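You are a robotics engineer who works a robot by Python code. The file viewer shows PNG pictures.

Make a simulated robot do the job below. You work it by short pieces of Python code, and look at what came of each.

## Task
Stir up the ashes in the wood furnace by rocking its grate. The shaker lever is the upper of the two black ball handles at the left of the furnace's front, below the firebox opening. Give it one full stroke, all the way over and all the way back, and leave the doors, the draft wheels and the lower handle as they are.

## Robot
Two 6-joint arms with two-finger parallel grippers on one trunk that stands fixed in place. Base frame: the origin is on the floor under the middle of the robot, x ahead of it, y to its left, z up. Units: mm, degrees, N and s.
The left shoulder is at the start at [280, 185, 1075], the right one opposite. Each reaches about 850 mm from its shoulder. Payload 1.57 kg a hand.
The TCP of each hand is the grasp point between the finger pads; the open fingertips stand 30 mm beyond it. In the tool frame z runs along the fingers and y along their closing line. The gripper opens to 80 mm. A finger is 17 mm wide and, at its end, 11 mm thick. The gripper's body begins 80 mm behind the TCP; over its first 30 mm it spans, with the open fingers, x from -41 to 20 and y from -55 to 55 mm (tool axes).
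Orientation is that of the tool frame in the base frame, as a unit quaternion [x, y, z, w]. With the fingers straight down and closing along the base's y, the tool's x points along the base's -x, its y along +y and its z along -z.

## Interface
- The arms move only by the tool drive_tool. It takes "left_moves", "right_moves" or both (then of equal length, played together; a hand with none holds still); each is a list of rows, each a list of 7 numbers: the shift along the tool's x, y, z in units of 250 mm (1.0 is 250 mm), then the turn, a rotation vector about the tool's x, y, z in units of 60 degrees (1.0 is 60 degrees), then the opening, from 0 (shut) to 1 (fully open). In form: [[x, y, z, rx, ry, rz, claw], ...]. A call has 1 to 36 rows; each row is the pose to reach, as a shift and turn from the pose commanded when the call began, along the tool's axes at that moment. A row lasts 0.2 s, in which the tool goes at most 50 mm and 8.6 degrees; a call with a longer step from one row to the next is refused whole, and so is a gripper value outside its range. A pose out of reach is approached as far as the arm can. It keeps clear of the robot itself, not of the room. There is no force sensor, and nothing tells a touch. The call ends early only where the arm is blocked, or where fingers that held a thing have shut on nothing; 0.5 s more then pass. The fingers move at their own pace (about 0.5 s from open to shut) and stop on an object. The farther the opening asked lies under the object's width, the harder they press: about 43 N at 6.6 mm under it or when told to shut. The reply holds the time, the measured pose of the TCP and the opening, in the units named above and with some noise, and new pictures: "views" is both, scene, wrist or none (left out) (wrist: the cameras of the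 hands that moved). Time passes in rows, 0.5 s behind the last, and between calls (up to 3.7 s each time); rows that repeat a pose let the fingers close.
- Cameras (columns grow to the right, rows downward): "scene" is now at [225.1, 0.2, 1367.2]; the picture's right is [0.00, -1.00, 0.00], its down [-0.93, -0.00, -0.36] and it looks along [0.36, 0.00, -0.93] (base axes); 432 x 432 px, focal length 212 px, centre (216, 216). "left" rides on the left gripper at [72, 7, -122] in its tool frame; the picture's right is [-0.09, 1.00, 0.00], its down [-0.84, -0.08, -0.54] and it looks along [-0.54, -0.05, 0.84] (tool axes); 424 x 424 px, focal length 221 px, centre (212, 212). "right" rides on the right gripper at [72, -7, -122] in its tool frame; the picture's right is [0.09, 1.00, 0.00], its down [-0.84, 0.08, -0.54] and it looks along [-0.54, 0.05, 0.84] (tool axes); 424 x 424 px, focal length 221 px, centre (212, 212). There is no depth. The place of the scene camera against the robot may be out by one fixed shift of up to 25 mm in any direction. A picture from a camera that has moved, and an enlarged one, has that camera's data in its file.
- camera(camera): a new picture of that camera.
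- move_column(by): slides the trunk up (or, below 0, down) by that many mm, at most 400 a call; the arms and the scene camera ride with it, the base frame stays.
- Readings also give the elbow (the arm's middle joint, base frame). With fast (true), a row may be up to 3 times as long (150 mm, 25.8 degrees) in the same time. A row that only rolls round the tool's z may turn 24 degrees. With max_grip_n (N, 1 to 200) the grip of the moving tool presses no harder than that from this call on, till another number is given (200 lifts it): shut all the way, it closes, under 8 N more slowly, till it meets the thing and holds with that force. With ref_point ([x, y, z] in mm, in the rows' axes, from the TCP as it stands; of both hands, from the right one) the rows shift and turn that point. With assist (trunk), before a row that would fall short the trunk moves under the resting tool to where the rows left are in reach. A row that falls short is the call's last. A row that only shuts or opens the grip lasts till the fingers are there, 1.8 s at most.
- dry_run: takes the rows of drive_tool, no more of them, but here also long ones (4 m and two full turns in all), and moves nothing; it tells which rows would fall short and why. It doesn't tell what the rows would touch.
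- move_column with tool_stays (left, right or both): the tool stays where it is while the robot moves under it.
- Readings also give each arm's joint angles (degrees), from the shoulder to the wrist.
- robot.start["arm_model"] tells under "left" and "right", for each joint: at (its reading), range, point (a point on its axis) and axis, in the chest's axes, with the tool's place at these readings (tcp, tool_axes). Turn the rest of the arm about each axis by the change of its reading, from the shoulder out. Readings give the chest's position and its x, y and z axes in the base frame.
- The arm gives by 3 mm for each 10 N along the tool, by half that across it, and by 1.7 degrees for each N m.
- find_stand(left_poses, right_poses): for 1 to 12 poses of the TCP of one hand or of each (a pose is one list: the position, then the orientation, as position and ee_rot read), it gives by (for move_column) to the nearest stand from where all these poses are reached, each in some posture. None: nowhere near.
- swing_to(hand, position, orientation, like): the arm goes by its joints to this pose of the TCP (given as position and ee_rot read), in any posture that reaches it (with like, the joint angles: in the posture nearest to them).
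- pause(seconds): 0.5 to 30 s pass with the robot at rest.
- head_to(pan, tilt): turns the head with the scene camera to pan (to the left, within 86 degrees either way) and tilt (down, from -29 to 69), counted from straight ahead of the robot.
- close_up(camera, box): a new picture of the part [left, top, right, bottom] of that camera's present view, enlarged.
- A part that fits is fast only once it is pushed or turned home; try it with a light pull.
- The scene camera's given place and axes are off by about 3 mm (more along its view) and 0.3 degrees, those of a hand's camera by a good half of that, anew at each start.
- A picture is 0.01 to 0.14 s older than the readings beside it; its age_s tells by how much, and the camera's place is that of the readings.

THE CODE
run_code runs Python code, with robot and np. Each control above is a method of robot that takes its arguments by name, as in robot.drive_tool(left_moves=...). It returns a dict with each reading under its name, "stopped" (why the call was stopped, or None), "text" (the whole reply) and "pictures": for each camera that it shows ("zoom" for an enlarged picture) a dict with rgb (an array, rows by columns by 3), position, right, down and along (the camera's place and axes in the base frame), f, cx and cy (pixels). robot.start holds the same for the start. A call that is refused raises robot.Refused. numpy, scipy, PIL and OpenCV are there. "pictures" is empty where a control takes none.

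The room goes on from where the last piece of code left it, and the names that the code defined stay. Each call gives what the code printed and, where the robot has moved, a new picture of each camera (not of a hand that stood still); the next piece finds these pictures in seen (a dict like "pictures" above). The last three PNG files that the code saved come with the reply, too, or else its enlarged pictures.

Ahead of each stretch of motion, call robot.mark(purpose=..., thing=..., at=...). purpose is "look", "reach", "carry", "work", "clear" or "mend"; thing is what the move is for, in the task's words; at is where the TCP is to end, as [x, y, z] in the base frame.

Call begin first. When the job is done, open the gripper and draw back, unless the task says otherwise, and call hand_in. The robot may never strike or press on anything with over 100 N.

Request:
begin()

```text
The code runs in /workdir/runs/start0.
time_s: 0.0
left_position: [519.0, 197.0, 640.8]
left_ee_rot: [0.0, 1.0, 0.0, -0.001]
left_gripper_width: 79.8
left_joint angles: [2.9, 71.3, 0.0, 132.2, -0.1, -23.4, -2.8]
left_elbow: [603.0, 200.0, 1144.6]
right_position: [480.2, -248.2, 715.2]
right_ee_rot: [0.0, 1.0, 0.0, 0.0]
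right_gripper_width: 79.8
right_joint angles: [17.2, 57.9, 0.0, 146.4, 0.0, -24.3, -17.2]
right_elbow: [566.4, -274.2, 1220.7]
trunk travel left (down, up): [-670.0, 320.0]
chest position: [278.9, -0.3, 1075.7]
chest axes: [[1.0, -0.0002, -0.0001], [0.0002, 1.0, 0.0], [0.0001, 0.0, 1.0]]
head pan, tilt: [0.3, 68.8]
at 0 s; pictures: scene, right, left
```

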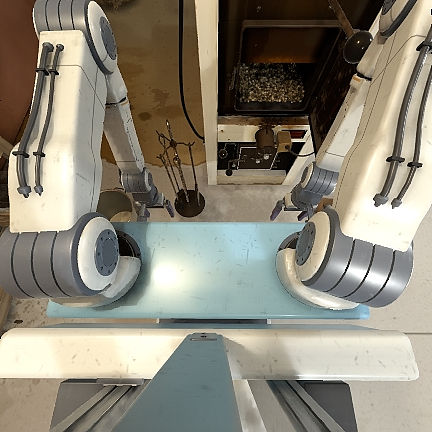

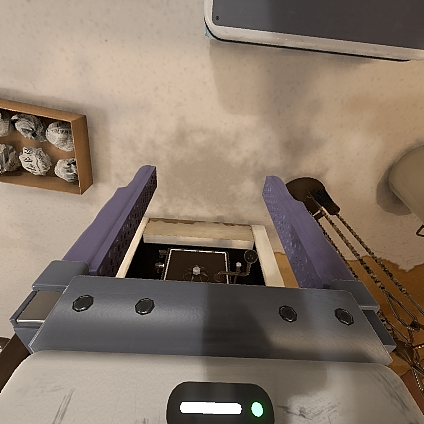

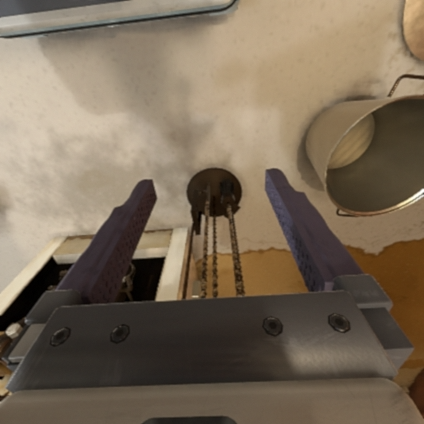

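```python
import json
print({k:v for k,v in robot.start.items() if k not in ('pictures',)})
for k,p in robot.start['pictures'].items():
    print(k,{a:b for a,b in p.items() if a!='rgb'})
r=robot.close_up(camera='scene',box=[200,100,320,220])
z1=r['pictures']['zoom']
print({a:b for a,b in z1.items() if a!='rgb'}, z1['rgb'].shape)
r=robot.close_up(camera='scene',box=[180,0,400,220])
r=robot.close_up(camera='right',box=[130,190,290,350])
```

```text
{'stopped': None, 'text': 'time_s: 0.0\nleft_position: [519.0, 197.0, 640.8]\nleft_ee_rot: [0.0, 1.0, 0.0, -0.001]\nleft_gripper_width: 79.8\nleft_joint angles: [2.9, 71.3, 0.0, 132.2, -0.1, -23.4, -2.8]\nleft_elbow: [603.0, 200.0, 1144.6]\nright_position: [480.2, -248.2, 715.2]\nright_ee_rot: [0.0, 1.0, 0.0, 0.0]\nright_gripper_width: 79.8\nright_joint angles: [17.2, 57.9, 0.0, 146.4, 0.0, -24.3, -17.2]\nright_elbow: [566.4, -274.2, 1220.7]\ntrunk travel left (down, up): [-670.0, 320.0]\nchest position: [278.9, -0.3, 1075.7]\nchest axes: [[1.0, -0.0002, -0.0001], [0.0002, 1.0, 0.0], [0.0001, 0.0, 1.0]]\nhead pan, tilt: [0.3, 68.8]', 'time_s': 0.0, 'left_position': [519.0, 197.0, 640.8], 'left_ee_rot': [0.0, 1.0, 0.0, -0.001], 'left_gripper_width': 79.8, 'left_joint angles': [2.9, 71.3, 0.0, 132.2, -0.1, -23.4, -2.8], 'left_elbow': [603.0, 200.0, 1144.6], 'right_position': [480.2, -248.2, 715.2], 'right_ee_rot': [0.0, 1.0, 0.0, 0.0], 'right_gripper_width': 79.8, 'right_joint angles': [17.2, 57.9, 0.0, 146.4, 0.0, -24.3, -17.2], 'right_elbow': [566.4, -274.2, 1220.7], 'trunk travel left (down, up)': [-670.0, 320.0], 'chest position': [278.9, -0.3, 1075.7], 'chest axes': [[1.0, -0.0002, -0.0001], [0.0002, 1.0, 0.0], [0.0001, 0.0, 1.0]], 'head pan, tilt': [0.3, 68.8], 'arm_model': {'left': {'at': [2.88, 71.25, 0.0, 132.25, -0.1,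 -23.42, -2.78], 'range': [[-112.0, 112.0], [-18.0, 155.0], [0.0, 0.0], [2.0, 147.0], [-164.0, 164.0], [-115.0, 115.0], [-172.0, 172.0]], 'point': [[-0.1, 185.0, -99.9], [-0.1, 185.0, 0.1], [93.1, 189.7, 31.8], [322.1, 201.2, 72.1], [317.4, 201.0, -27.5], [238.5, 197.0, -209.2], [238.4, 196.9, -279.2]], 'axis': [[-0.0001, 0.0, 1.0], [-0.0502, 0.9987, 0.0], [0.0, 0.0, 0.0], [-0.0502, 0.9987, 0.0], [0.3982, 0.02, 0.9171], [-0.0486, 0.9988, -0.0007], [0.0013, 0.0008, 1.0]], 'slides': [False, False, False, False, False, False, False], 'tcp': [238.2, 196.8, -434.2], 'tool_axes': [[-1.0, 0.0, 0.0013], [0.0, 1.0, -0.0008], [-0.0013, -0.0008, -1.0]]}, 'right': {'at': [17.23, 57.87, 0.0, 146.4, -0.01, -24.26, -17.21], 'range': [[-112.0, 112.0], [-18.0, 155.0], [0.0, 0.0], [2.0, 147.0], [-164.0, 164.0], [-115.0, 115.0], [-172.0, 172.0]], 'point': [[-0.1, -185.0, -99.9], [-0.1, -185.0, 0.1], [79.6, -209.7, 52.6], [283.7, -273.0, 144.9], [278.0, -271.2, 45.3], [200.2, -247.1, -135.4], [200.2, -247.1, -205.4]], 'axis': [[0.0001, 0.0, -1.0], [0.2962, 0.9551, 0.0], [0.0, 0.0, 0.0], [0.2962, 0.9551, 0.0], [-0.3924, 0.1217, -0.9117], [0.2961, 0.9552, 0.0001], [0.0, 0.0001, -1.0]], 'slides': [False, False, False, False, False, False, False], 'tcp': [200.2, -247.1, -360.4], 'tool_axes': [[-1.0, 0.0001, 0.0], [0.0001, 1.0, 0.0001], [0.0, 0.0001, -1.0]]}}}
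scene {'position': array([2.2510e+02, 2.0000e-01, 1.3672e+03]), 'right': array([ 0.0047, -1.    ,  0.    ]), 'down': array([-0.9321, -0.0044, -0.3623]), 'along': array([ 0.3623,  0.0017, -0.9321]), 'f': 212.2, 'cx': 216.0, 'cy': 216.0, 'age_s': 0.093}
right {'position': array([ 408.5, -254.1,  837.2]), 'right': array([-9.220e-02,  9.958e-01, -9.000e-04]), 'down': array([0.8375, 0.0781, 0.5407]), 'along': array([ 0.5385,  0.0491, -0.8412]), 'f': 221.4, 'cx': 212.0, 'cy': 212.0, 'age_s': 0.085}
left {'position': array([446.4, 201.9, 762.8]), 'right': array([ 0.0941,  0.9955, -0.0011]), 'down': array([ 0.8375, -0.0786,  0.5408]), 'along': array([ 0.5384, -0.0519, -0.8411]), 'f': 221.4, 'cx': 212.0, 'cy': 212.0, 'age_s': 0.068}
{'position': array([2.2510e+02, 2.0000e-01, 1.3672e+03]), 'right': array([ 0.0047, -1.    ,  0.    ]), 'down': array([-0.9321, -0.0044, -0.3623]), 'along': array([ 0.3623,  0.0017, -0.9321]), 'f': 763.8, 'cx': 57.6, 'cy': 417.6, 'age_s': 0.093} (432, 432, 3)
at 0 s; pictures: 002_zoom.png, 003_zoom.png, 004_zoom.png
```

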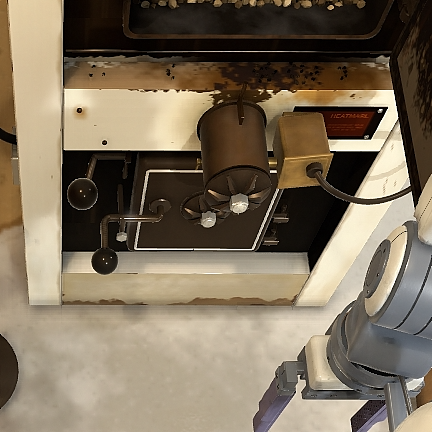

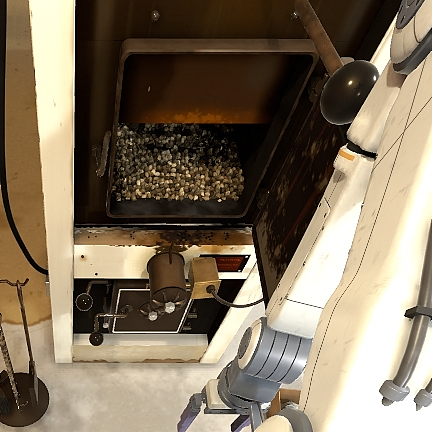

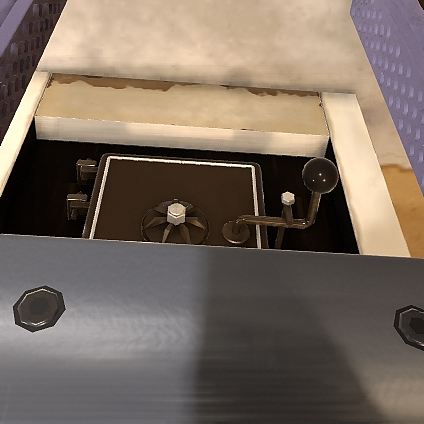

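```python
from PIL import Image
import cv2
def save(p,name,gamma=0.6,scale=2):
    a=p['rgb'].astype(float)/255
    a=(a**gamma*255).astype(np.uint8)
    Image.fromarray(a).resize((a.shape[1]*scale,a.shape[0]*scale),Image.BICUBIC).save(name)
def ray(p,u,v):
    d=np.array(p['along'])+np.array(p['right'])*(u-p['cx'])/p['f']+np.array(p['down'])*(v-p['cy'])/p['f']
    return np.array(p['position']),d/np.linalg.norm(d)
def tri(*rays):
    A=np.zeros((3,3));b=np.zeros(3)
    for o,d in rays:
        M=np.eye(3)-np.outer(d,d);A+=M;b+=M@o
    x=np.linalg.solve(A,b)
    return x,[np.linalg.norm(np.cross(x-o,d)) for o,d in rays]
def proj(p,X):
    d=np.array(X)-p['position']
    z=d@p['along']
    return np.array([p['cx']+p['f']*(d@p['right'])/z,p['cy']+p['f']*(d@p['down'])/z])
zs=robot.close_up(camera='scene',box=[205,130,265,190])['pictures']['zoom']
save(zs,'a.png')
zr=robot.close_up(camera='right',box=[205,235,275,305])['pictures']['zoom']
save(zr,'b.png')
zl=robot.close_up(camera='left',box=[90,230,190,330])['pictures']['zoom']
save(zl,'c.png')
```

```text
at 0 s; pictures: a.png, b.png, c.png
```

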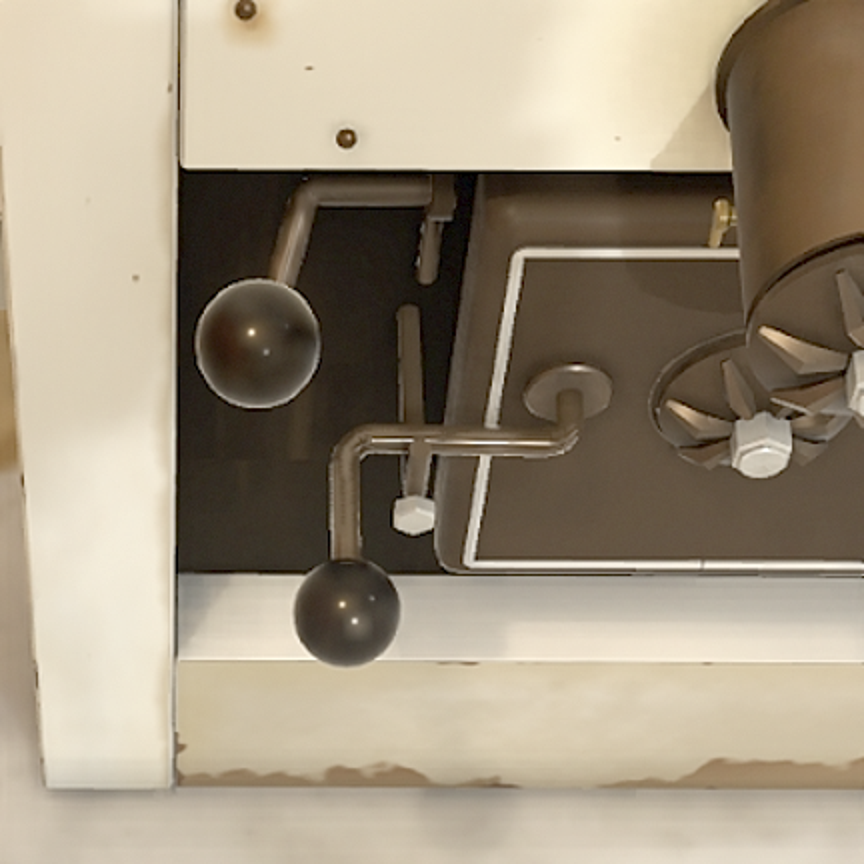

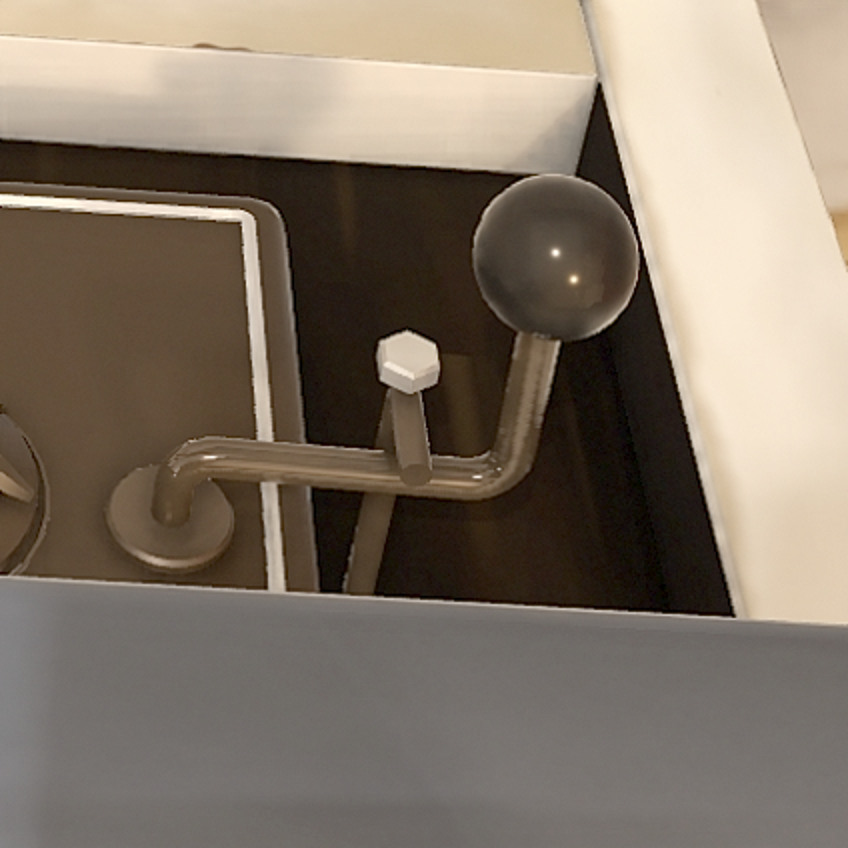

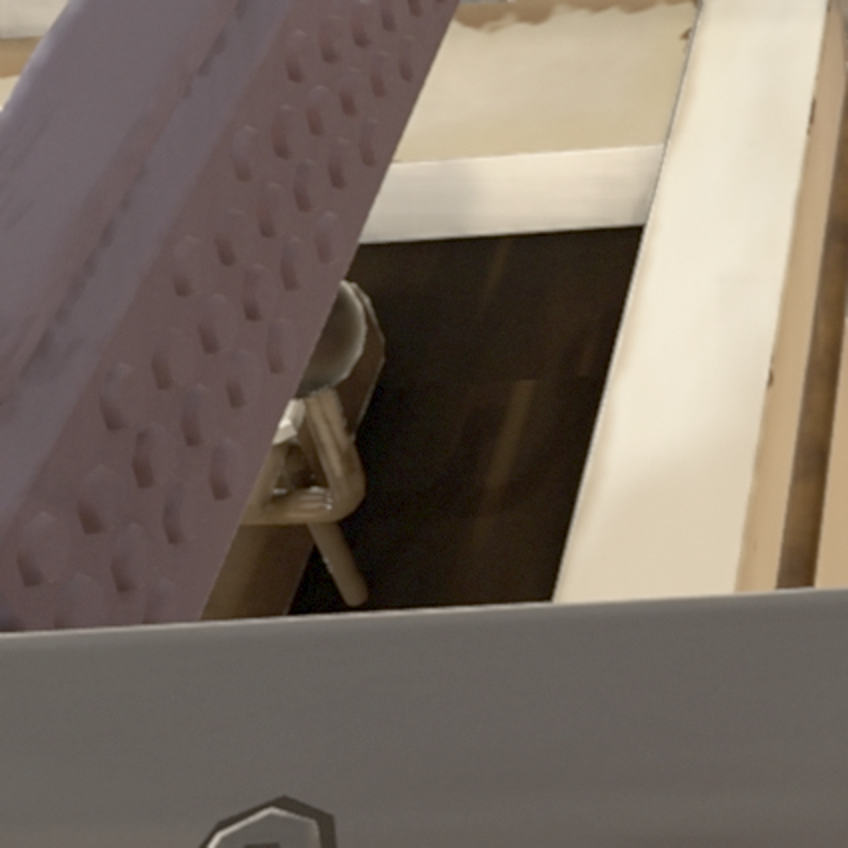

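```python
def R2(p,u,v): return ray(p,u/2,v/2)
print('lower ball',tri(R2(zs,347,612),R2(zr,555,257)))
print('bolt',tri(R2(zs,414,515),R2(zr,408,360)))
print('latch base',tri(R2(zs,569,394),R2(zr,171,515)))
print('corner sill front',tri(R2(zs,177,659),R2(zr,597,77),R2(zl,663,146)))
print('corner sill back',tri(R2(zs,180,573),R2(zr,577,175)))
print('door line corner',tri(R2(zs,470,564),R2(zr,247,215)))
x,_=tri(R2(zs,347,612),R2(zr,555,257))
for p,d in ((zs,107),(zr,166)):
    print('diam',d/2/p['f']*((x-p['position'])@p['along']))
o,d=R2(zs,258,343)
print(o,d, zs['f'])
for D in (36,38,40,42,44):
    z=D*zs['f']/(124/2); print(D,o+d*z/(d@zs['along']))
S=robot.start['pictures']['scene'];Rr=robot.start['pictures']['right'];L=robot.start['pictures']['left']
def onz(r,z):
    o,d=r;return o+d*(z-o[2])/d[2]
def onx(r,x):
    o,d=r;return o+d*(x-o[0])/d[0]
print('floor corner',onz(R2(zs,172,788),0),onz(R2(zs,45,787),0))
print('tool stand base',onz(ray(S,189,203),0),onz(ray(L,214,192),0))
save(S,'s.png',0.8,2)
```

```text
lower ball (array([922.21746105, -74.83294807, 289.25263959]), [np.float64(1.3154995545219723), np.float64(1.3154995545220736)])
bolt (array([ 979.39381917, -105.31594063,  275.503263  ]), [np.float64(1.7866004938510183), np.float64(1.7866004938510118)])
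latch base (array([1023.32007359, -170.38191814,  300.10311514]), [np.float64(2.5447496558199854), np.float64(2.5447496558199423)])
corner sill front (array([1002.67511875,  -15.22832202,  118.15940082]), [np.float64(10.477673046268427), np.float64(5.7104325767302955), np.float64(5.825363336527185)])
corner sill back (array([1078.33367957,   -6.50890871,   79.6877492 ]), [np.float64(0.10551424364818683), np.float64(0.10551424364839594)])
door line corner (array([1028.82849408, -141.09686761,  165.28607215]), [np.float64(1.8776421899235425), np.float64(1.8776421899232492)])
diam 44.029730727973146
diam 46.19948640628259
[2.2510e+02 2.0000e-01 1.3672e+03] [ 0.60964864 -0.02840041 -0.79216283] 1527.6
36 [788.85423562 -26.06241982 634.67126388]
38 [820.17391537 -27.52144314 593.97522299]
40 [851.49359513 -28.98046646 553.27918209]
42 [882.81327489 -30.43948979 512.58314119]
44 [914.13295464 -31.89851311 471.8871003 ]
floor corner [1002.65955154   -3.07182124    0.        ] [1002.93523613   61.61732369    0.        ]
tool stand base [854.38636078 194.3447775    0.        ] [843.7541388  171.20933613   0.        ]
at 0 s; pictures: s.png
```

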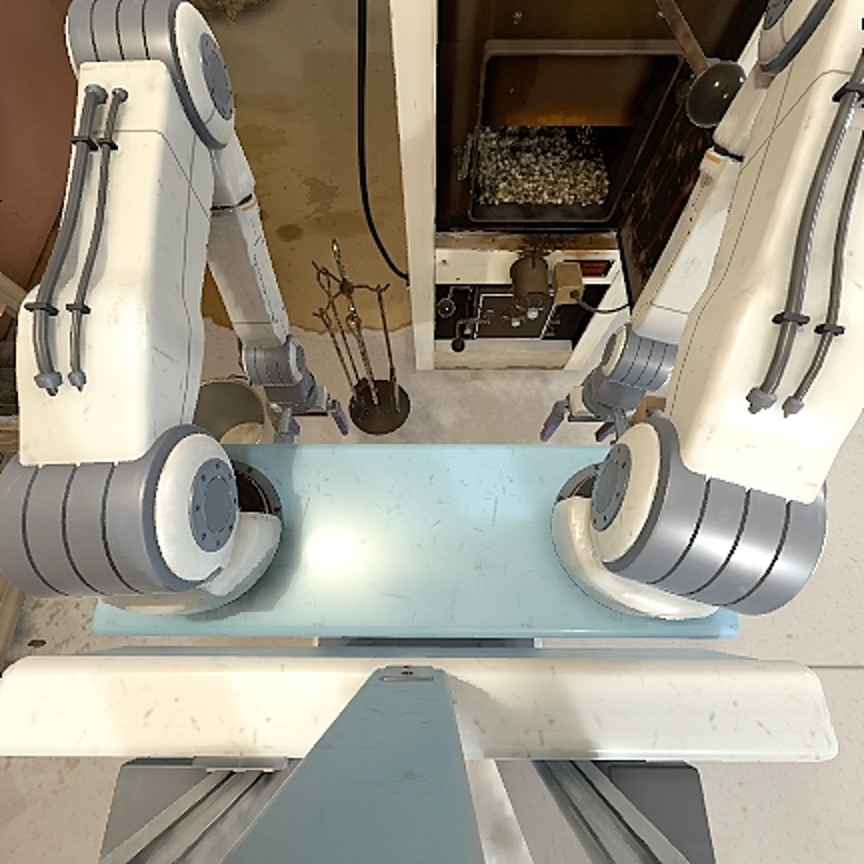

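```python
print('firebox bottom',onx(R2(S,545,220),1050),onx(R2(S,612,220),1050),'top',onx(R2(S,680,45),1050))
print('door hinge',onx(R2(S,620,232),1030))
o,d=R2(S,716,93)
for t in (400,500,600,700,800): print(t,o+d*t)
for x in (800,850,900): print('stand top',onx(R2(S,336,243),x),onx(R2(S,385,287),x))
robot.mark(purpose='look',thing='wood furnace and its open firebox door',at=[519,197,641])
r=robot.head_to(pan=-8,tilt=42)
S2=r['pictures']['scene']
print({a:b for a,b in S2.items() if a!='rgb'})
save(S2,'s.png',0.7,2)
```

```text
firebox bottom [1050.         -260.8117046   619.94026534] [1050.         -417.49635464  620.60836451] top [1050.         -392.65568145  958.67105854]
door hinge [1030.         -439.69483475  604.63898684]
400 [ 532.51226779 -183.68668776 1189.20173126]
500 [ 609.36533474 -229.6583597  1144.70216408]
600 [ 686.21840169 -275.63003164 1100.20259689]
700 [ 763.07146864 -321.60170359 1055.70302971]
800 [ 839.92453559 -367.57337553 1011.20346252]
stand top [800.         170.41967103 796.43064993] [800.          96.50228552 684.05630181]
stand top [850.         185.22395621 746.78989936] [850.         104.87785393 624.64216907]
stand top [900.         200.02824139 697.14914878] [900.         113.25342233 565.22803634]
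{'position': array([ 261.3,  -14.3, 1406.9]), 'right': array([-0.14  , -0.9902,  0.    ]), 'down': array([-0.6628,  0.0937, -0.7429]), 'along': array([ 0.7356, -0.104 , -0.6694]), 'f': 212.2, 'cx': 216.0, 'cy': 216.0, 'age_s': 0.072}
at 1 s; pictures: scene, s.png
```

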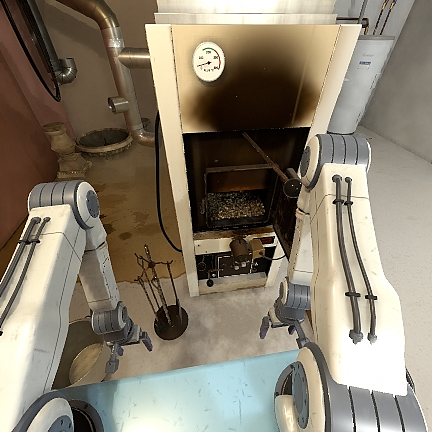

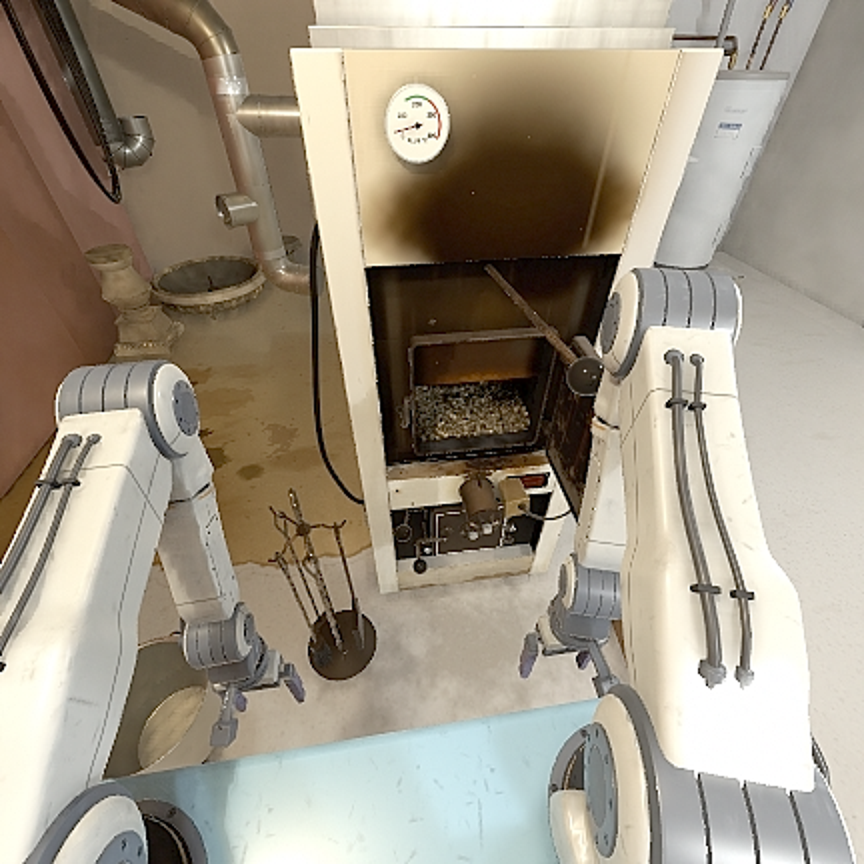

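```python
za=robot.close_up(camera='scene',box=[230,115,340,225])['pictures']['zoom'];save(za,'a.png')
zb=robot.close_up(camera='scene',box=[185,235,245,295])['pictures']['zoom'];save(zb,'b.png')
zc=robot.close_up(camera='scene',box=[225,170,335,280])['pictures']['zoom'];save(zc,'c.png')
print('rod ball',tri(R2(S,716,93),R2(S2,585,377)))
print('rod base',onx(R2(S2,487,266),1075))
print('stand top',tri(R2(S,336,243),R2(S2,291,490)))
```

```text
rod ball (array([ 628.69354298, -240.48311903, 1133.63350516]), [np.float64(0.63509555054441), np.float64(0.635095550544292)])
rod base [1075.         -238.3847326  1091.30071846]
stand top (array([866.15014722, 191.84589381, 731.67053964]), [np.float64(2.039385920633498), np.float64(2.039385920633422)])
at 1 s; pictures: a.png, b.png, c.png
```

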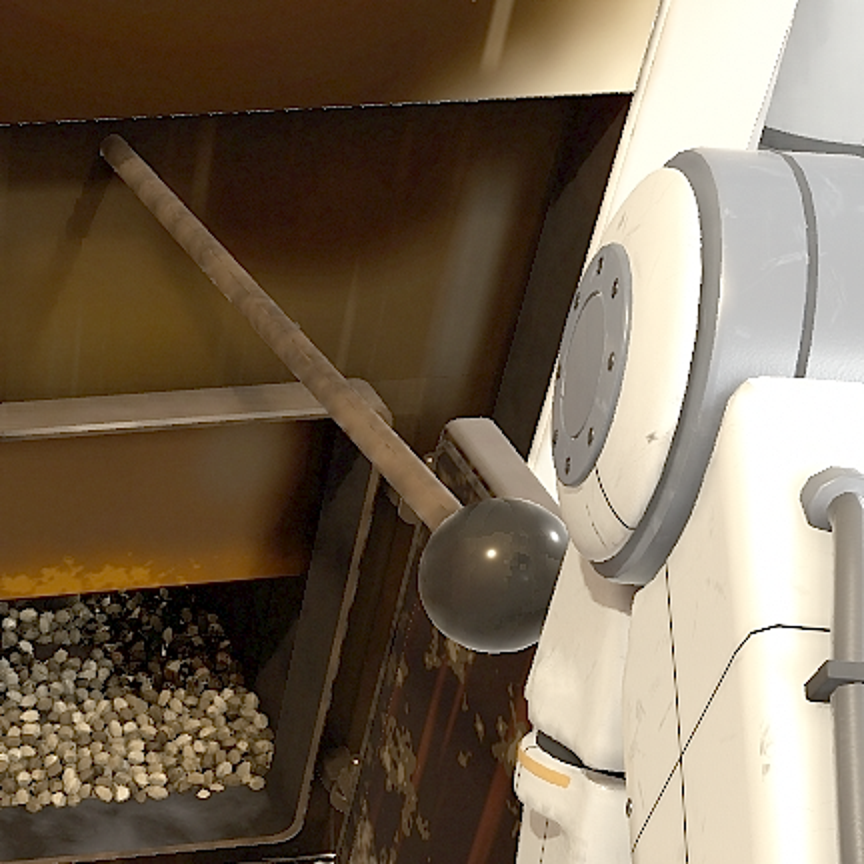

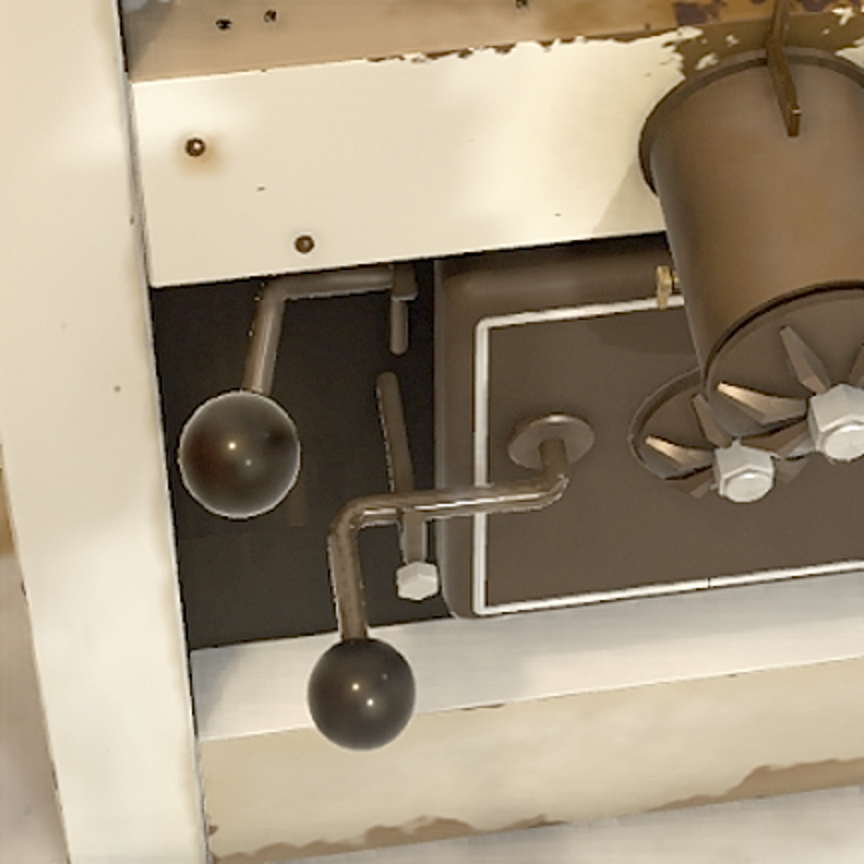

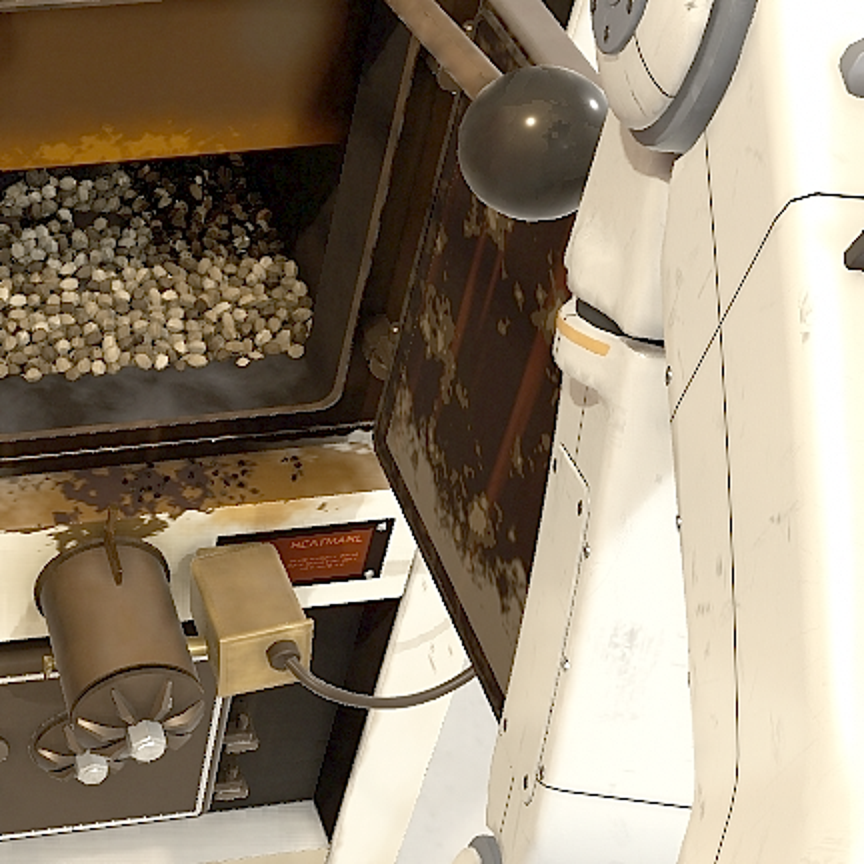

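```python
for nm,X in (('Rtip+',[480.2,-248.2+45,685.2]),('Rtip-',[480.2,-248.2-45,685.2]),('Ltip-',[519,197-45,610.8]),('Ltip+',[519,197+45,610.8]),('Relbow',[566.4,-274.2,1220.7]),('Lelbow',[603,200,1144.6])):
    print(nm,proj(S,X)*2,proj(S2,X)*2)
print('door bottom',onx(R2(zc,375,435),1030),onz(R2(zc,498,722),605))
print('door top',onx(R2(za,445,425),1030),onx(R2(za,490,420),1030))
zd=robot.close_up(camera='scene',box=[245,290,315,360])['pictures']['zoom'];save(zd,'a.png',0.8)
ze=robot.close_up(camera='scene',box=[95,310,165,380])['pictures']['zoom'];save(ze,'b.png',0.8)
save(robot.camera(camera='right')['pictures']['right'],'c.png',0.7)
for nm,X in (('Rtip+',[480.2,-248.2+45,685.2]),('Rtip-',[480.2,-248.2-45,685.2])): print(nm,proj(zd,X)*2)
for nm,X in (('Ltip-',[519,197-45,610.8]),('Ltip+',[519,197+45,610.8])): print(nm,proj(ze,X)*2)
```

```text
Rtip+ [551.31228861 437.95097819] [531.99984608 670.71922566]
Rtip- [603.83208876 438.18320627] [586.79674778 662.08294592]
Ltip- [353.36070873 431.70284416] [311.18294369 694.52070099]
Ltip+ [306.33214832 431.49590928] [255.20205172 703.19560837]
Relbow [882.97606493   0.89712492] [674.20140904 332.42327639]
Lelbow [188.21701196  96.56582989] [159.2709467  419.90079471]
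door bottom [1030.         -433.3551672   599.90571989] [ 787.17148956 -421.54296354  605.        ]
door top [1030.         -432.46490924  942.1264785 ] [1030.         -458.27751348  943.18278702]
Rtip+ [259.05842817 559.63936886]
Rtip- [597.18784891 506.34839484]
Ltip- [747.88702391 459.70860449]
Ltip+ [402.45168012 513.23793403]
at 1 s; pictures: a.png, b.png, c.png
```

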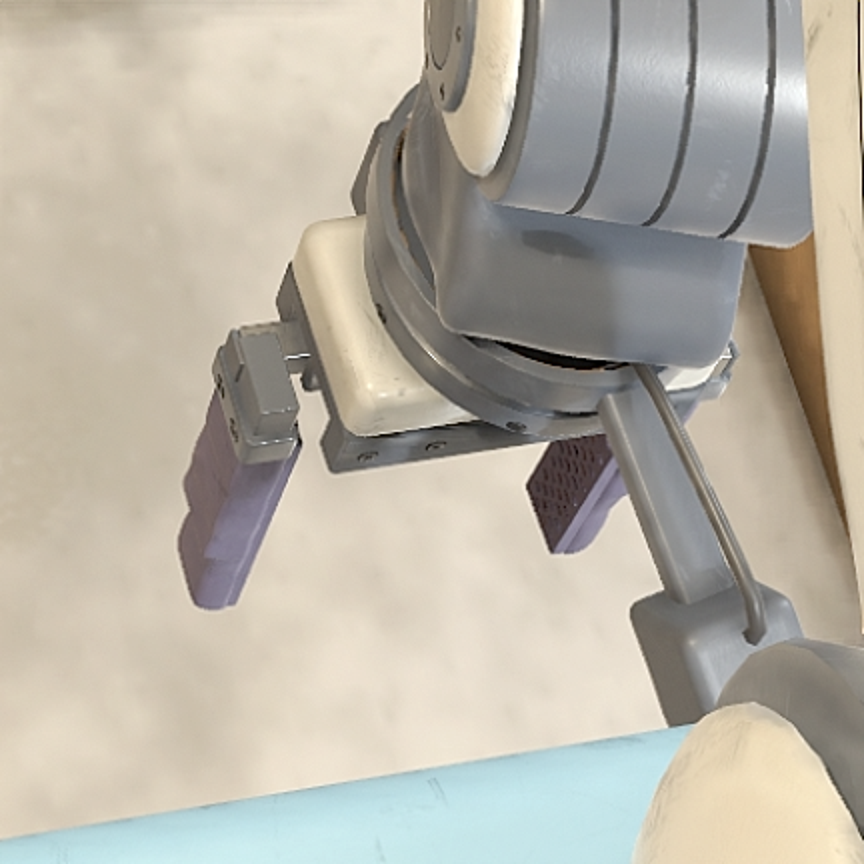

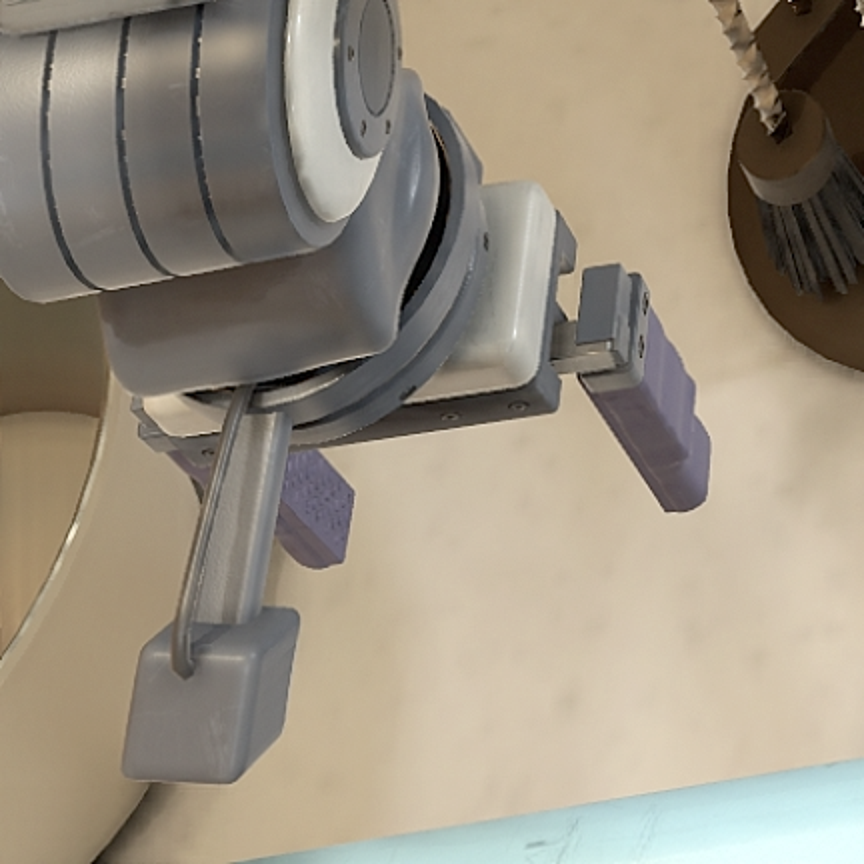

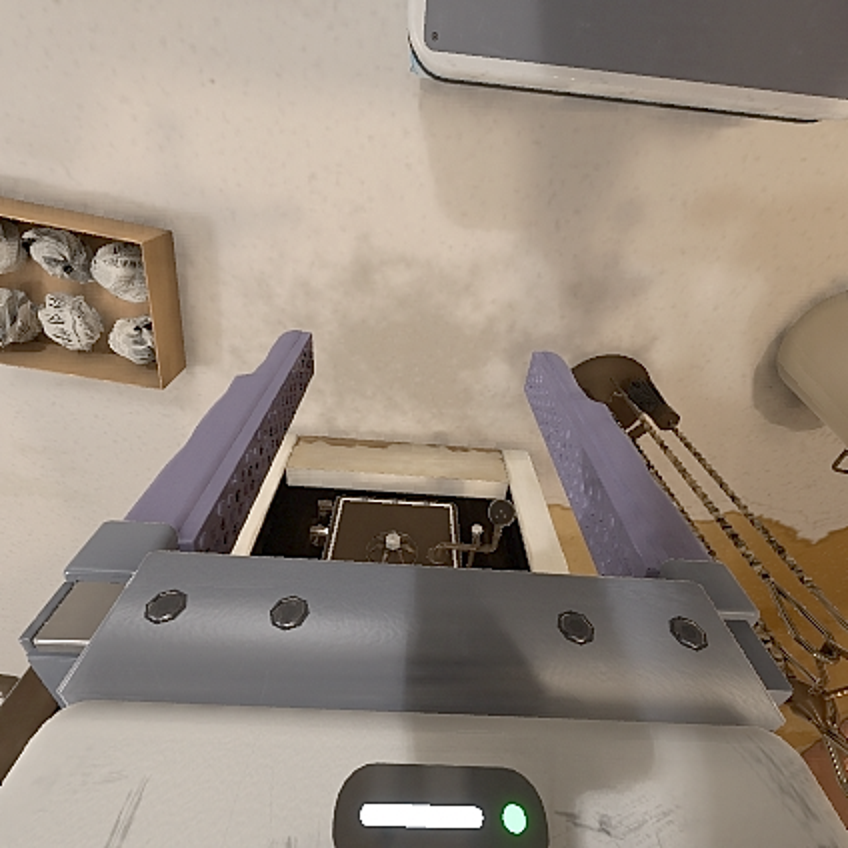

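```python
from scipy.optimize import least_squares
from scipy.spatial.transform import Rotation as Rot, Slerp
def sh(p,s):
    q=dict(p);q['position']=np.array(p['position'])+s;return q
obs=[(zd,[480.2,-203.2,685.2],(208,580)),(zd,[480.2,-293.2,685.2],(555,520)),(ze,[519,152,610.8],(688,480)),(ze,[519,242,610.8],(335,528))]
cor=[((347,612),(555,257),None),((414,515),(408,360),None),((470,564),(247,215),None),((177,659),(597,77),(663,146))]
def res(s):
    e=[]
    for p,X,uv in obs: e+=list((proj(sh(p,s),X)*2-uv)/3.8)
    for a,b,c in cor:
        rs=[R2(sh(zs,s),*a),R2(zr,*b)]+([R2(zl,*c)] if c else [])
        e+=list(np.array(tri(*rs)[1])*0.5)
    return e
f=least_squares(res,np.zeros(3));OFF=f.x;print(OFF,np.round(f.fun,1))
def RS(p,u,v): return R2(sh(p,OFF),u,v)
lb=tri(RS(zs,347,612),R2(zr,555,257))[0];print('lower',lb,107/2/zs['f']*((lb-zs['position']-OFF)@zs['along']),166/2/zr['f']*((lb-zr['position'])@zr['along']))
print('sill',tri(RS(zs,177,659),R2(zr,597,77),R2(zl,663,146)),tri(R2(zr,597,77),R2(zl,663,146)))
print('floor corner',onz(RS(zs,172,788),0),onz(R2(Rr,502,450),0),onz(R2(Rr,299,436),0),onz(RS(S,567,368),0))
print('upper',tri(RS(zs,258,343),RS(zb,240,454)))
print('rod ball',tri(RS(S,716,93),RS(za,497,575)))
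print('door in right cam',onz(R2(Rr,30,665),600),onz(R2(Rr,0,705),600))
print('box',onz(R2(Rr,172,230),0),onz(R2(Rr,186,366),0),onz(R2(Rr,140,243),120),onz(R2(Rr,163,387),120))
print('base',onz(R2(Rr,430,80),0),onz(R2(Rr,430,50),200))
AM=robot.start['arm_model']
def fk(side,q,chest=np.array([279.5,-0.3,1075.7])):
    m=AM[side];R=np.eye(3);t=np.zeros(3);pts=[]
    for i in range(7):
        p=np.array(m['point'][i]);a=np.array(m['axis'][i])
        pts.append(R@p+t+chest)
        Ri=Rot.from_rotvec(a*np.radians(q[i]-m['at'][i])).as_matrix()
        t=t+R@(p-Ri@p);R=R@Ri
    return R@np.array(m['tcp'])+t+chest,R@np.array(m['tool_axes']).T,pts
def ik(side,P,Rm,q0,chest):
    idx=[0,1,3,4,5,6]
    def rr(x):
        q=np.zeros(7);q[idx]=x
        p,R,_=fk(side,q,chest)
        return np.r_[p-P,200*Rot.from_matrix(R@Rm.T).as_rotvec()]
    f=least_squares(rr,np.array(q0)[idx]);q=np.zeros(7);q[idx]=f.x
    return q,np.linalg.norm(f.fun)
for yaw in (17.2,30,40,50,60):
    for j2 in (57.9,48):
        q=[yaw,j2,0,146.4,0,180-146.4-j2,-17.2]
        p,R,pts=fk('right',q);print(yaw,j2,p.round(),pts[3].round(),R[:,2].round(2))
```

```text
[  3.92640123 -14.64095711  -7.23325852] [ 1.  -1.4  0.1  0.2 -0.7 -1.1 -0.1  0.6  1.1  1.1  1.   1.   0.9  0.9
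  0.9  1.4  0.7]
lower [900.04439138 -85.1517577  317.06043812] 42.55493437669166 43.981112142251334
sill (array([1002.40155455,  -20.30647151,  118.263507  ]), [np.float64(1.8083289043405815), np.float64(2.7982709553483986), np.float64(1.397195171788473)]) (array([1000.57488015,  -20.69870694,  119.17216791]), [np.float64(1.965561645821998), np.float64(1.9655616458219523)])
floor corner [1002.47222453  -17.69546856    0.        ] [999.40784506 -17.19506863   0.        ] [1003.47546879 -487.02693261    0.        ] [1010.71985921 -503.78921833    0.        ]
upper (array([875.72138809, -44.44212901, 519.72439254]), [np.float64(0.12857919236974652), np.float64(0.12857919236977655)])
rod ball (array([ 638.97163246, -259.83566979, 1122.57553514]), [np.float64(0.1515184965261341), np.float64(0.1515184965263894)])
door in right cam [ 876.00625287 -599.16070449  600.        ] [ 961.06127071 -661.91993412  600.        ]
box [ 582.56655568 -682.833272      0.        ] [ 847.84493354 -709.98094491    0.        ] [ 580.9673499 -673.9618833  120.       ] [ 831.82065194 -694.8408212   120.        ]
base [ 333.23993448 -252.82599313    0.        ] [ 324.97877345 -255.75546995  200.        ]
17.2 57.9 [ 480. -247.  715.] [ 563. -273. 1220.] [ 0. -0. -1.]
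17.2 48 [ 499. -253.  753.] [ 535. -265. 1269.] [ 0. -0. -1.]
30 57.9 [ 461. -290.  715.] [ 537. -334. 1220.] [ 0. -0. -1.]
30 48 [ 478. -300.  753.] [ 511. -319. 1269.] [ 0. -0. -1.]
40 57.9 [ 440. -320.  715.] [ 507. -376. 1220.] [ 0. -0. -1.]
40 48 [ 455. -333.  753.] [ 485. -358. 1269.] [ 0. -0. -1.]
50 57.9 [ 414. -346.  715.] [ 470. -413. 1220.] [ 0. -0. -1.]
50 48 [ 427. -361.  753.] [ 452. -391. 1269.] [ 0. -0. -1.]
60 57.9 [ 384. -367.  715.] [ 428. -443. 1220.] [ 0. -0. -1.]
60 48 [ 394. -384.  753.] [ 413. -417. 1269.] [ 0. -0. -1.]
at 1 s; pictures: none, as the robot has not moved
```

```python
c=onx(RS(S,345,287),850);print('hub',c)
for uv in ((387,286),(381,296),(314,262),(316,315)): print(onz(RS(S,*uv),c[2]))
print('base',onz(RS(S,379,406),10))
zf=robot.close_up(camera='scene',box=[110,235,220,345])['pictures']['zoom'];save(zf,'a.png',0.8)
def Rtool(yaw,pitch,roll=0):
    # pitch: degrees below horizontal; roll 0: camera below, closing along y
    R0=np.array([[0,0,1],[0,1,0],[-1,0,0]],float)
    return Rot.from_euler('z',yaw,degrees=True).as_matrix()@Rot.from_euler('y',pitch,degrees=True).as_matrix()@R0@Rot.from_euler('z',roll,degrees=True).as_matrix()
def rows_of(P0,R0,poses):
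    out=[]
    for P,R,g in poses:
        out.append([*(R0.T@(np.array(P)-P0)/250),*(np.degrees(Rot.from_matrix(R0.T@R).as_rotvec())/60),g])
    return [[float(x) for x in r] for r in out]
def ease(n,a=0.25):
    t=np.linspace(0,1,1001);v=np.minimum(1,np.minimum(t,1-t)/a);s=np.cumsum(v);s/=s[-1]
    return np.interp(np.arange(1,n+1)/n,t,s)
def line(P0,R0,P1,R1,n,g0,g1=None):
    g1=g0 if g1 is None else g1
    sl=Slerp([0,1],Rot.from_matrix([R0,R1]))
    return [(P0+(np.array(P1)-P0)*s,sl(min(s,1)).as_matrix(),g0+(g1-g0)*s) for s in ease(n)]
st=robot.start
PL=np.array(st['left_position']);RL=Rot.from_quat(st['left_ee_rot']).as_matrix()
PR=np.array(st['right_position']);RR=Rot.from_quat(st['right_ee_rot']).as_matrix()
PL1=np.array([735,15,470+350.]);RL1=Rtool(-20,5)
PR1=np.array([430,-337,718.]);RR1=RR
n=14
pl=line(PL,RL,PL1,RL1,n,1);
pr=[]
for s in ease(n):
    a=np.radians(17.4+(45-17.4)*s);rad=210.5+3*s
    pr.append((np.array([279.4+rad*np.cos(a),-185.3-rad*np.sin(a),715.2]),RR,1))
q=st['left_joint angles'];ch=np.array(st['chest position'])
for P,R,g in pl:
    q,e=ik('left',P,R,q,ch);print(P.round(),q.round(),round(e,1),fk('left',q,ch)[2][3].round())
lm=rows_of(PL,RL,pl);rm=rows_of(PR,RR,pr)
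print(robot.dry_run(left_moves=lm,right_moves=rm)['text'])
```

```text
hub [850.         175.74211546 621.59374976]
[853.09019504  85.45717976 621.59374976]
[826.62786864  97.11093929 621.59374976]
[918.03398805 249.67606959 621.59374976]
[777.31846046 230.64833798 621.59374976]
base [850.39717482 173.76082476  10.        ]
[522. 194. 643.] [  3.  71.   0. 132.  -1. -24.  -2.] 0.0 [ 601.  199. 1150.]
[531. 187. 651.] [  1.  70.   0. 134.  -2. -29.  -0.] 0.0 [ 600.  192. 1155.]
[546. 175. 663.] [ -1.  69.   0. 137.  -3. -35.   1.] 0.0 [ 598.  182. 1163.]
[565. 158. 679.] [ -3.  67.   0. 139.  -4. -45.   3.] 0.0 [ 595.  167. 1169.]
[586. 141. 696.] [ -6.  67.   0. 141.  -4. -54.   4.] 0.0 [ 593.  151. 1172.]
[607. 123. 713.] [ -9.  67.   0. 142.  -3. -63.   4.] 0.0 [ 592.  136. 1171.]
[627. 106. 731.] [-12.  68.   0. 142.  -2. -72.   4.] 0.0 [ 590.  121. 1167.]
[648.  89. 748.] [-14.  69.   0. 141.  -1. -80.   4.] 0.0 [ 588.  107. 1161.]
[668.  71. 765.] [-16.  70.   0. 138.   0. -87.   4.] 0.0 [ 587.   94. 1154.]
[689.  54. 782.] [-18.  72.   0. 135.   1. -94.   3.] 0.0 [ 586.   84. 1146.]
[709.  37. 798.] [-20.  73.   0. 131.   1. -99.   2.] 0.0 [ 585.   76. 1138.]
[723.  25. 810.] [ -20.   74.    0.  128.    1. -102.    1.] 0.0 [ 584.   72. 1131.]
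[732.  17. 818.] [ -21.   75.    0.  125.    1. -104.    1.] 0.0 [ 584.   70. 1127.]
[735.  15. 820.] [ -21.   75.    0.  124.    1. -105.    0.] 0.0 [ 584.   69. 1126.]
every row is in reach
at 1 s; pictures: scene, a.png
```

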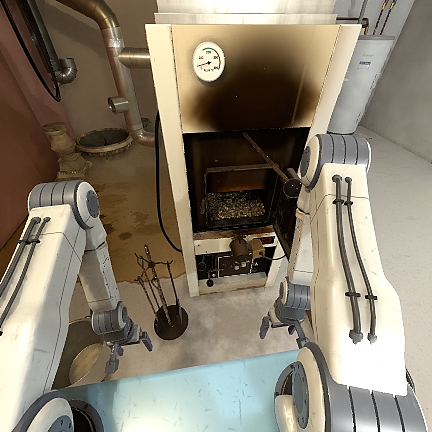

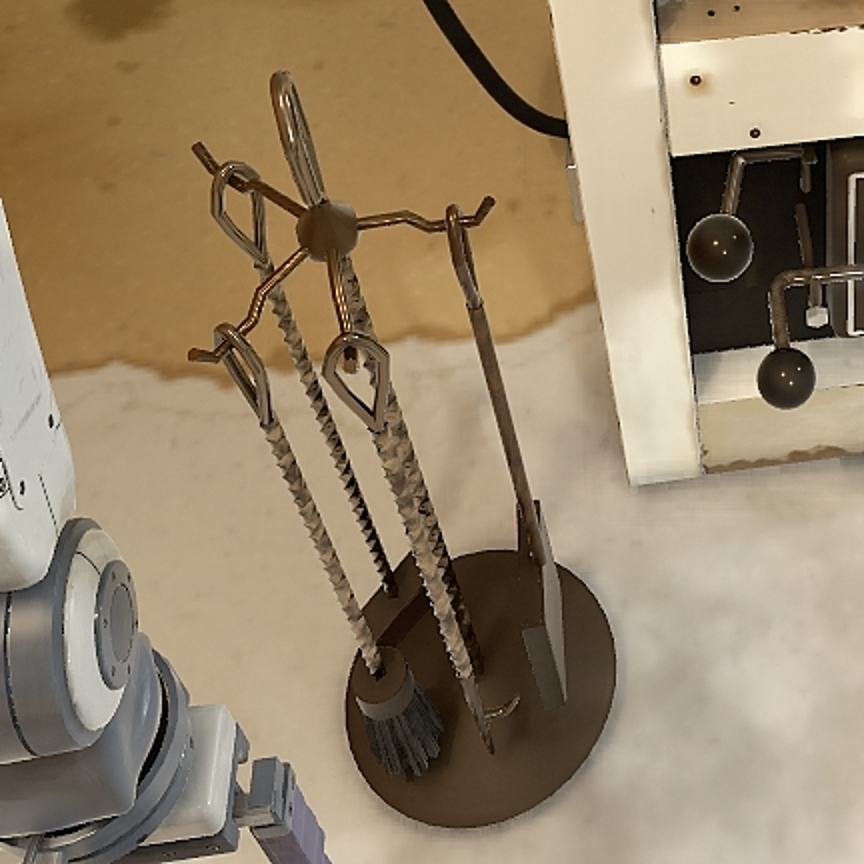

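```python
robot.mark(purpose='reach',thing='shaker lever (upper black ball handle)',at=[895,-46,490])
r=robot.drive_tool(left_moves=lm,right_moves=rm,views='both');print(r['text'])
P1=r['pictures']
save(P1['left'],'a.png',0.7);save(P1['scene'],'b.png',0.7)
```

```text
time_s: 4.6
left_position: [733.5, 15.7, 819.8]
left_ee_rot: [0.127, 0.727, -0.117, 0.665]
left_gripper_width: 79.8
left_joint angles: [-20.8, 75.0, 0.0, 124.9, 0.9, -104.9, 0.4]
left_elbow: [584.3, 67.8, 1124.4]
right_position: [431.3, -334.8, 715.2]
right_ee_rot: [0.0, 1.0, 0.0, 0.0]
right_gripper_width: 79.8
right_joint angles: [44.8, 57.6, 0.0, 146.2, 0.0, -23.7, -44.7]
right_elbow: [489.3, -394.9, 1223.9]
left joints allow a turn about the tool's z of: [170.0, -170.0]
right joints allow a turn about the tool's z of: [210.0, -120.0]
trunk travel left (down, up): [-670.0, 320.0]
chest position: [278.9, -0.3, 1075.7]
chest axes: [[1.0, 0.0, -0.0001], [0.0, 1.0, 0.0001], [0.0001, -0.0001, 1.0]]
head pan, tilt: [-8.1, 42.0]
at 5 s; pictures: scene, right, left, a.png, b.png
```

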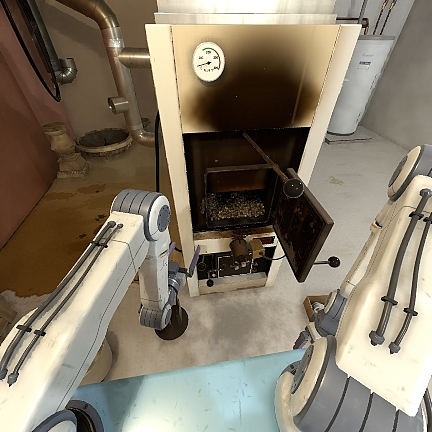

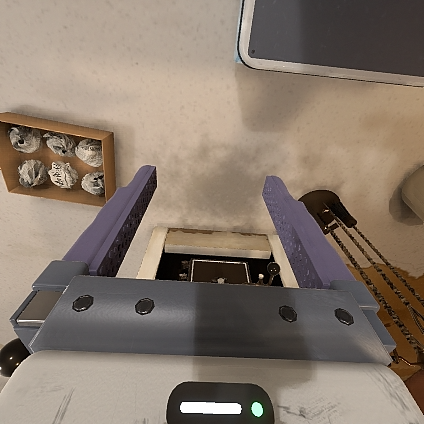

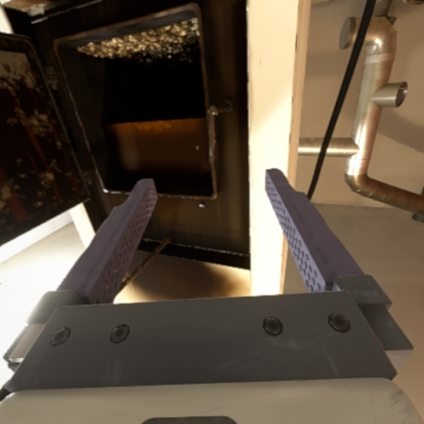

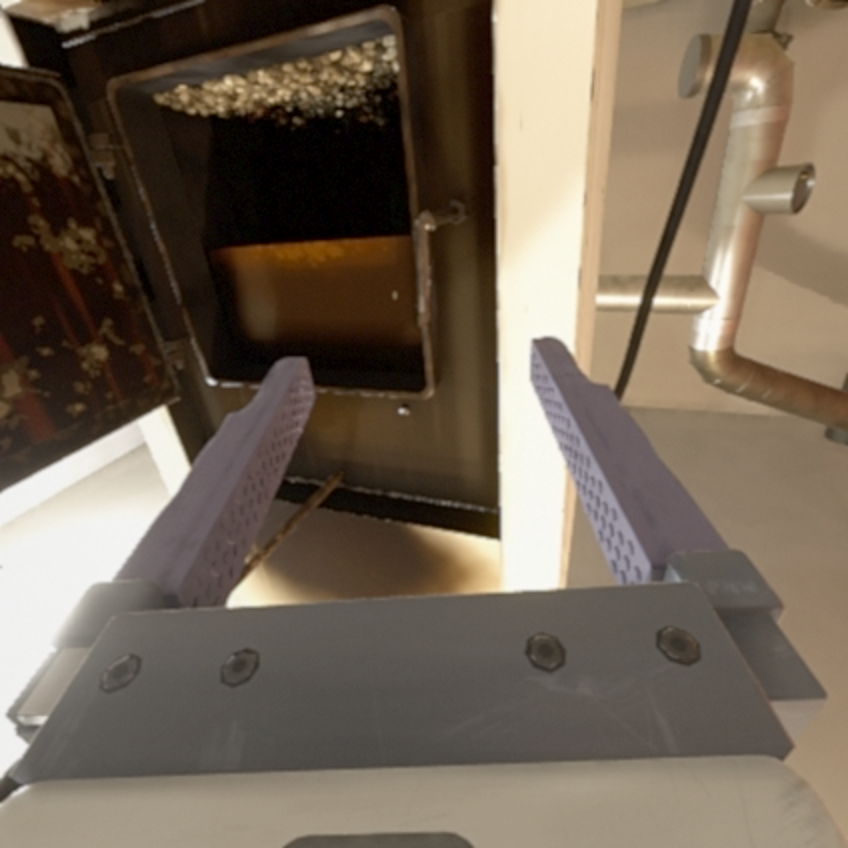

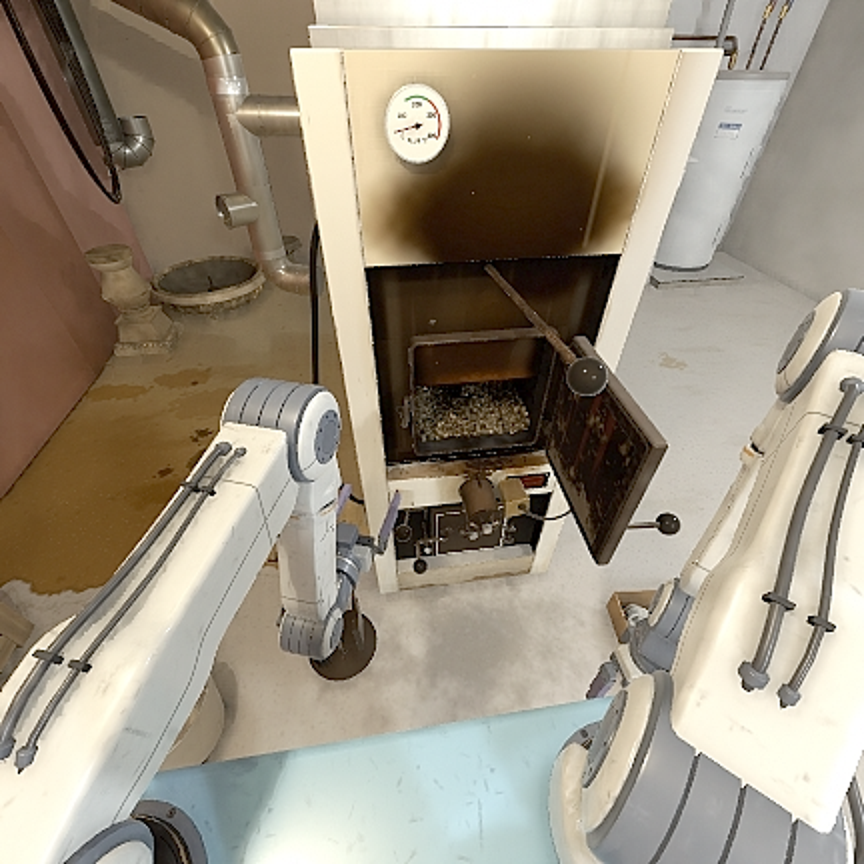

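```python
S3=P1['scene']
c=onz(RS(S3,603,563),595);print('door corner',c,onx(RS(S3,660,447),c[0]))
print('door ball',tri(RS(S3,668,524),ray(P1['right'],12,358)))
zash0=robot.close_up(camera='scene',box=[200,170,272,242])['pictures']['zoom']
print('rod base',tri(RS(za,112,148),R2(P1['left'],340,477)))
```

```text
door corner [ 690.26036429 -453.43485949  595.        ] [ 690.26036429 -451.12806719  935.53131366]
door ball (array([ 700.73167575, -569.49340521,  695.59206062]), [np.float64(2.4139122396383366), np.float64(2.413912239638576)])
rod base (array([1040.4440442 , -248.04396125, 1094.59356085]), [np.float64(2.451388345540252), np.float64(2.4513883455401944)])
at 5 s; pictures: 021_zoom.png
```

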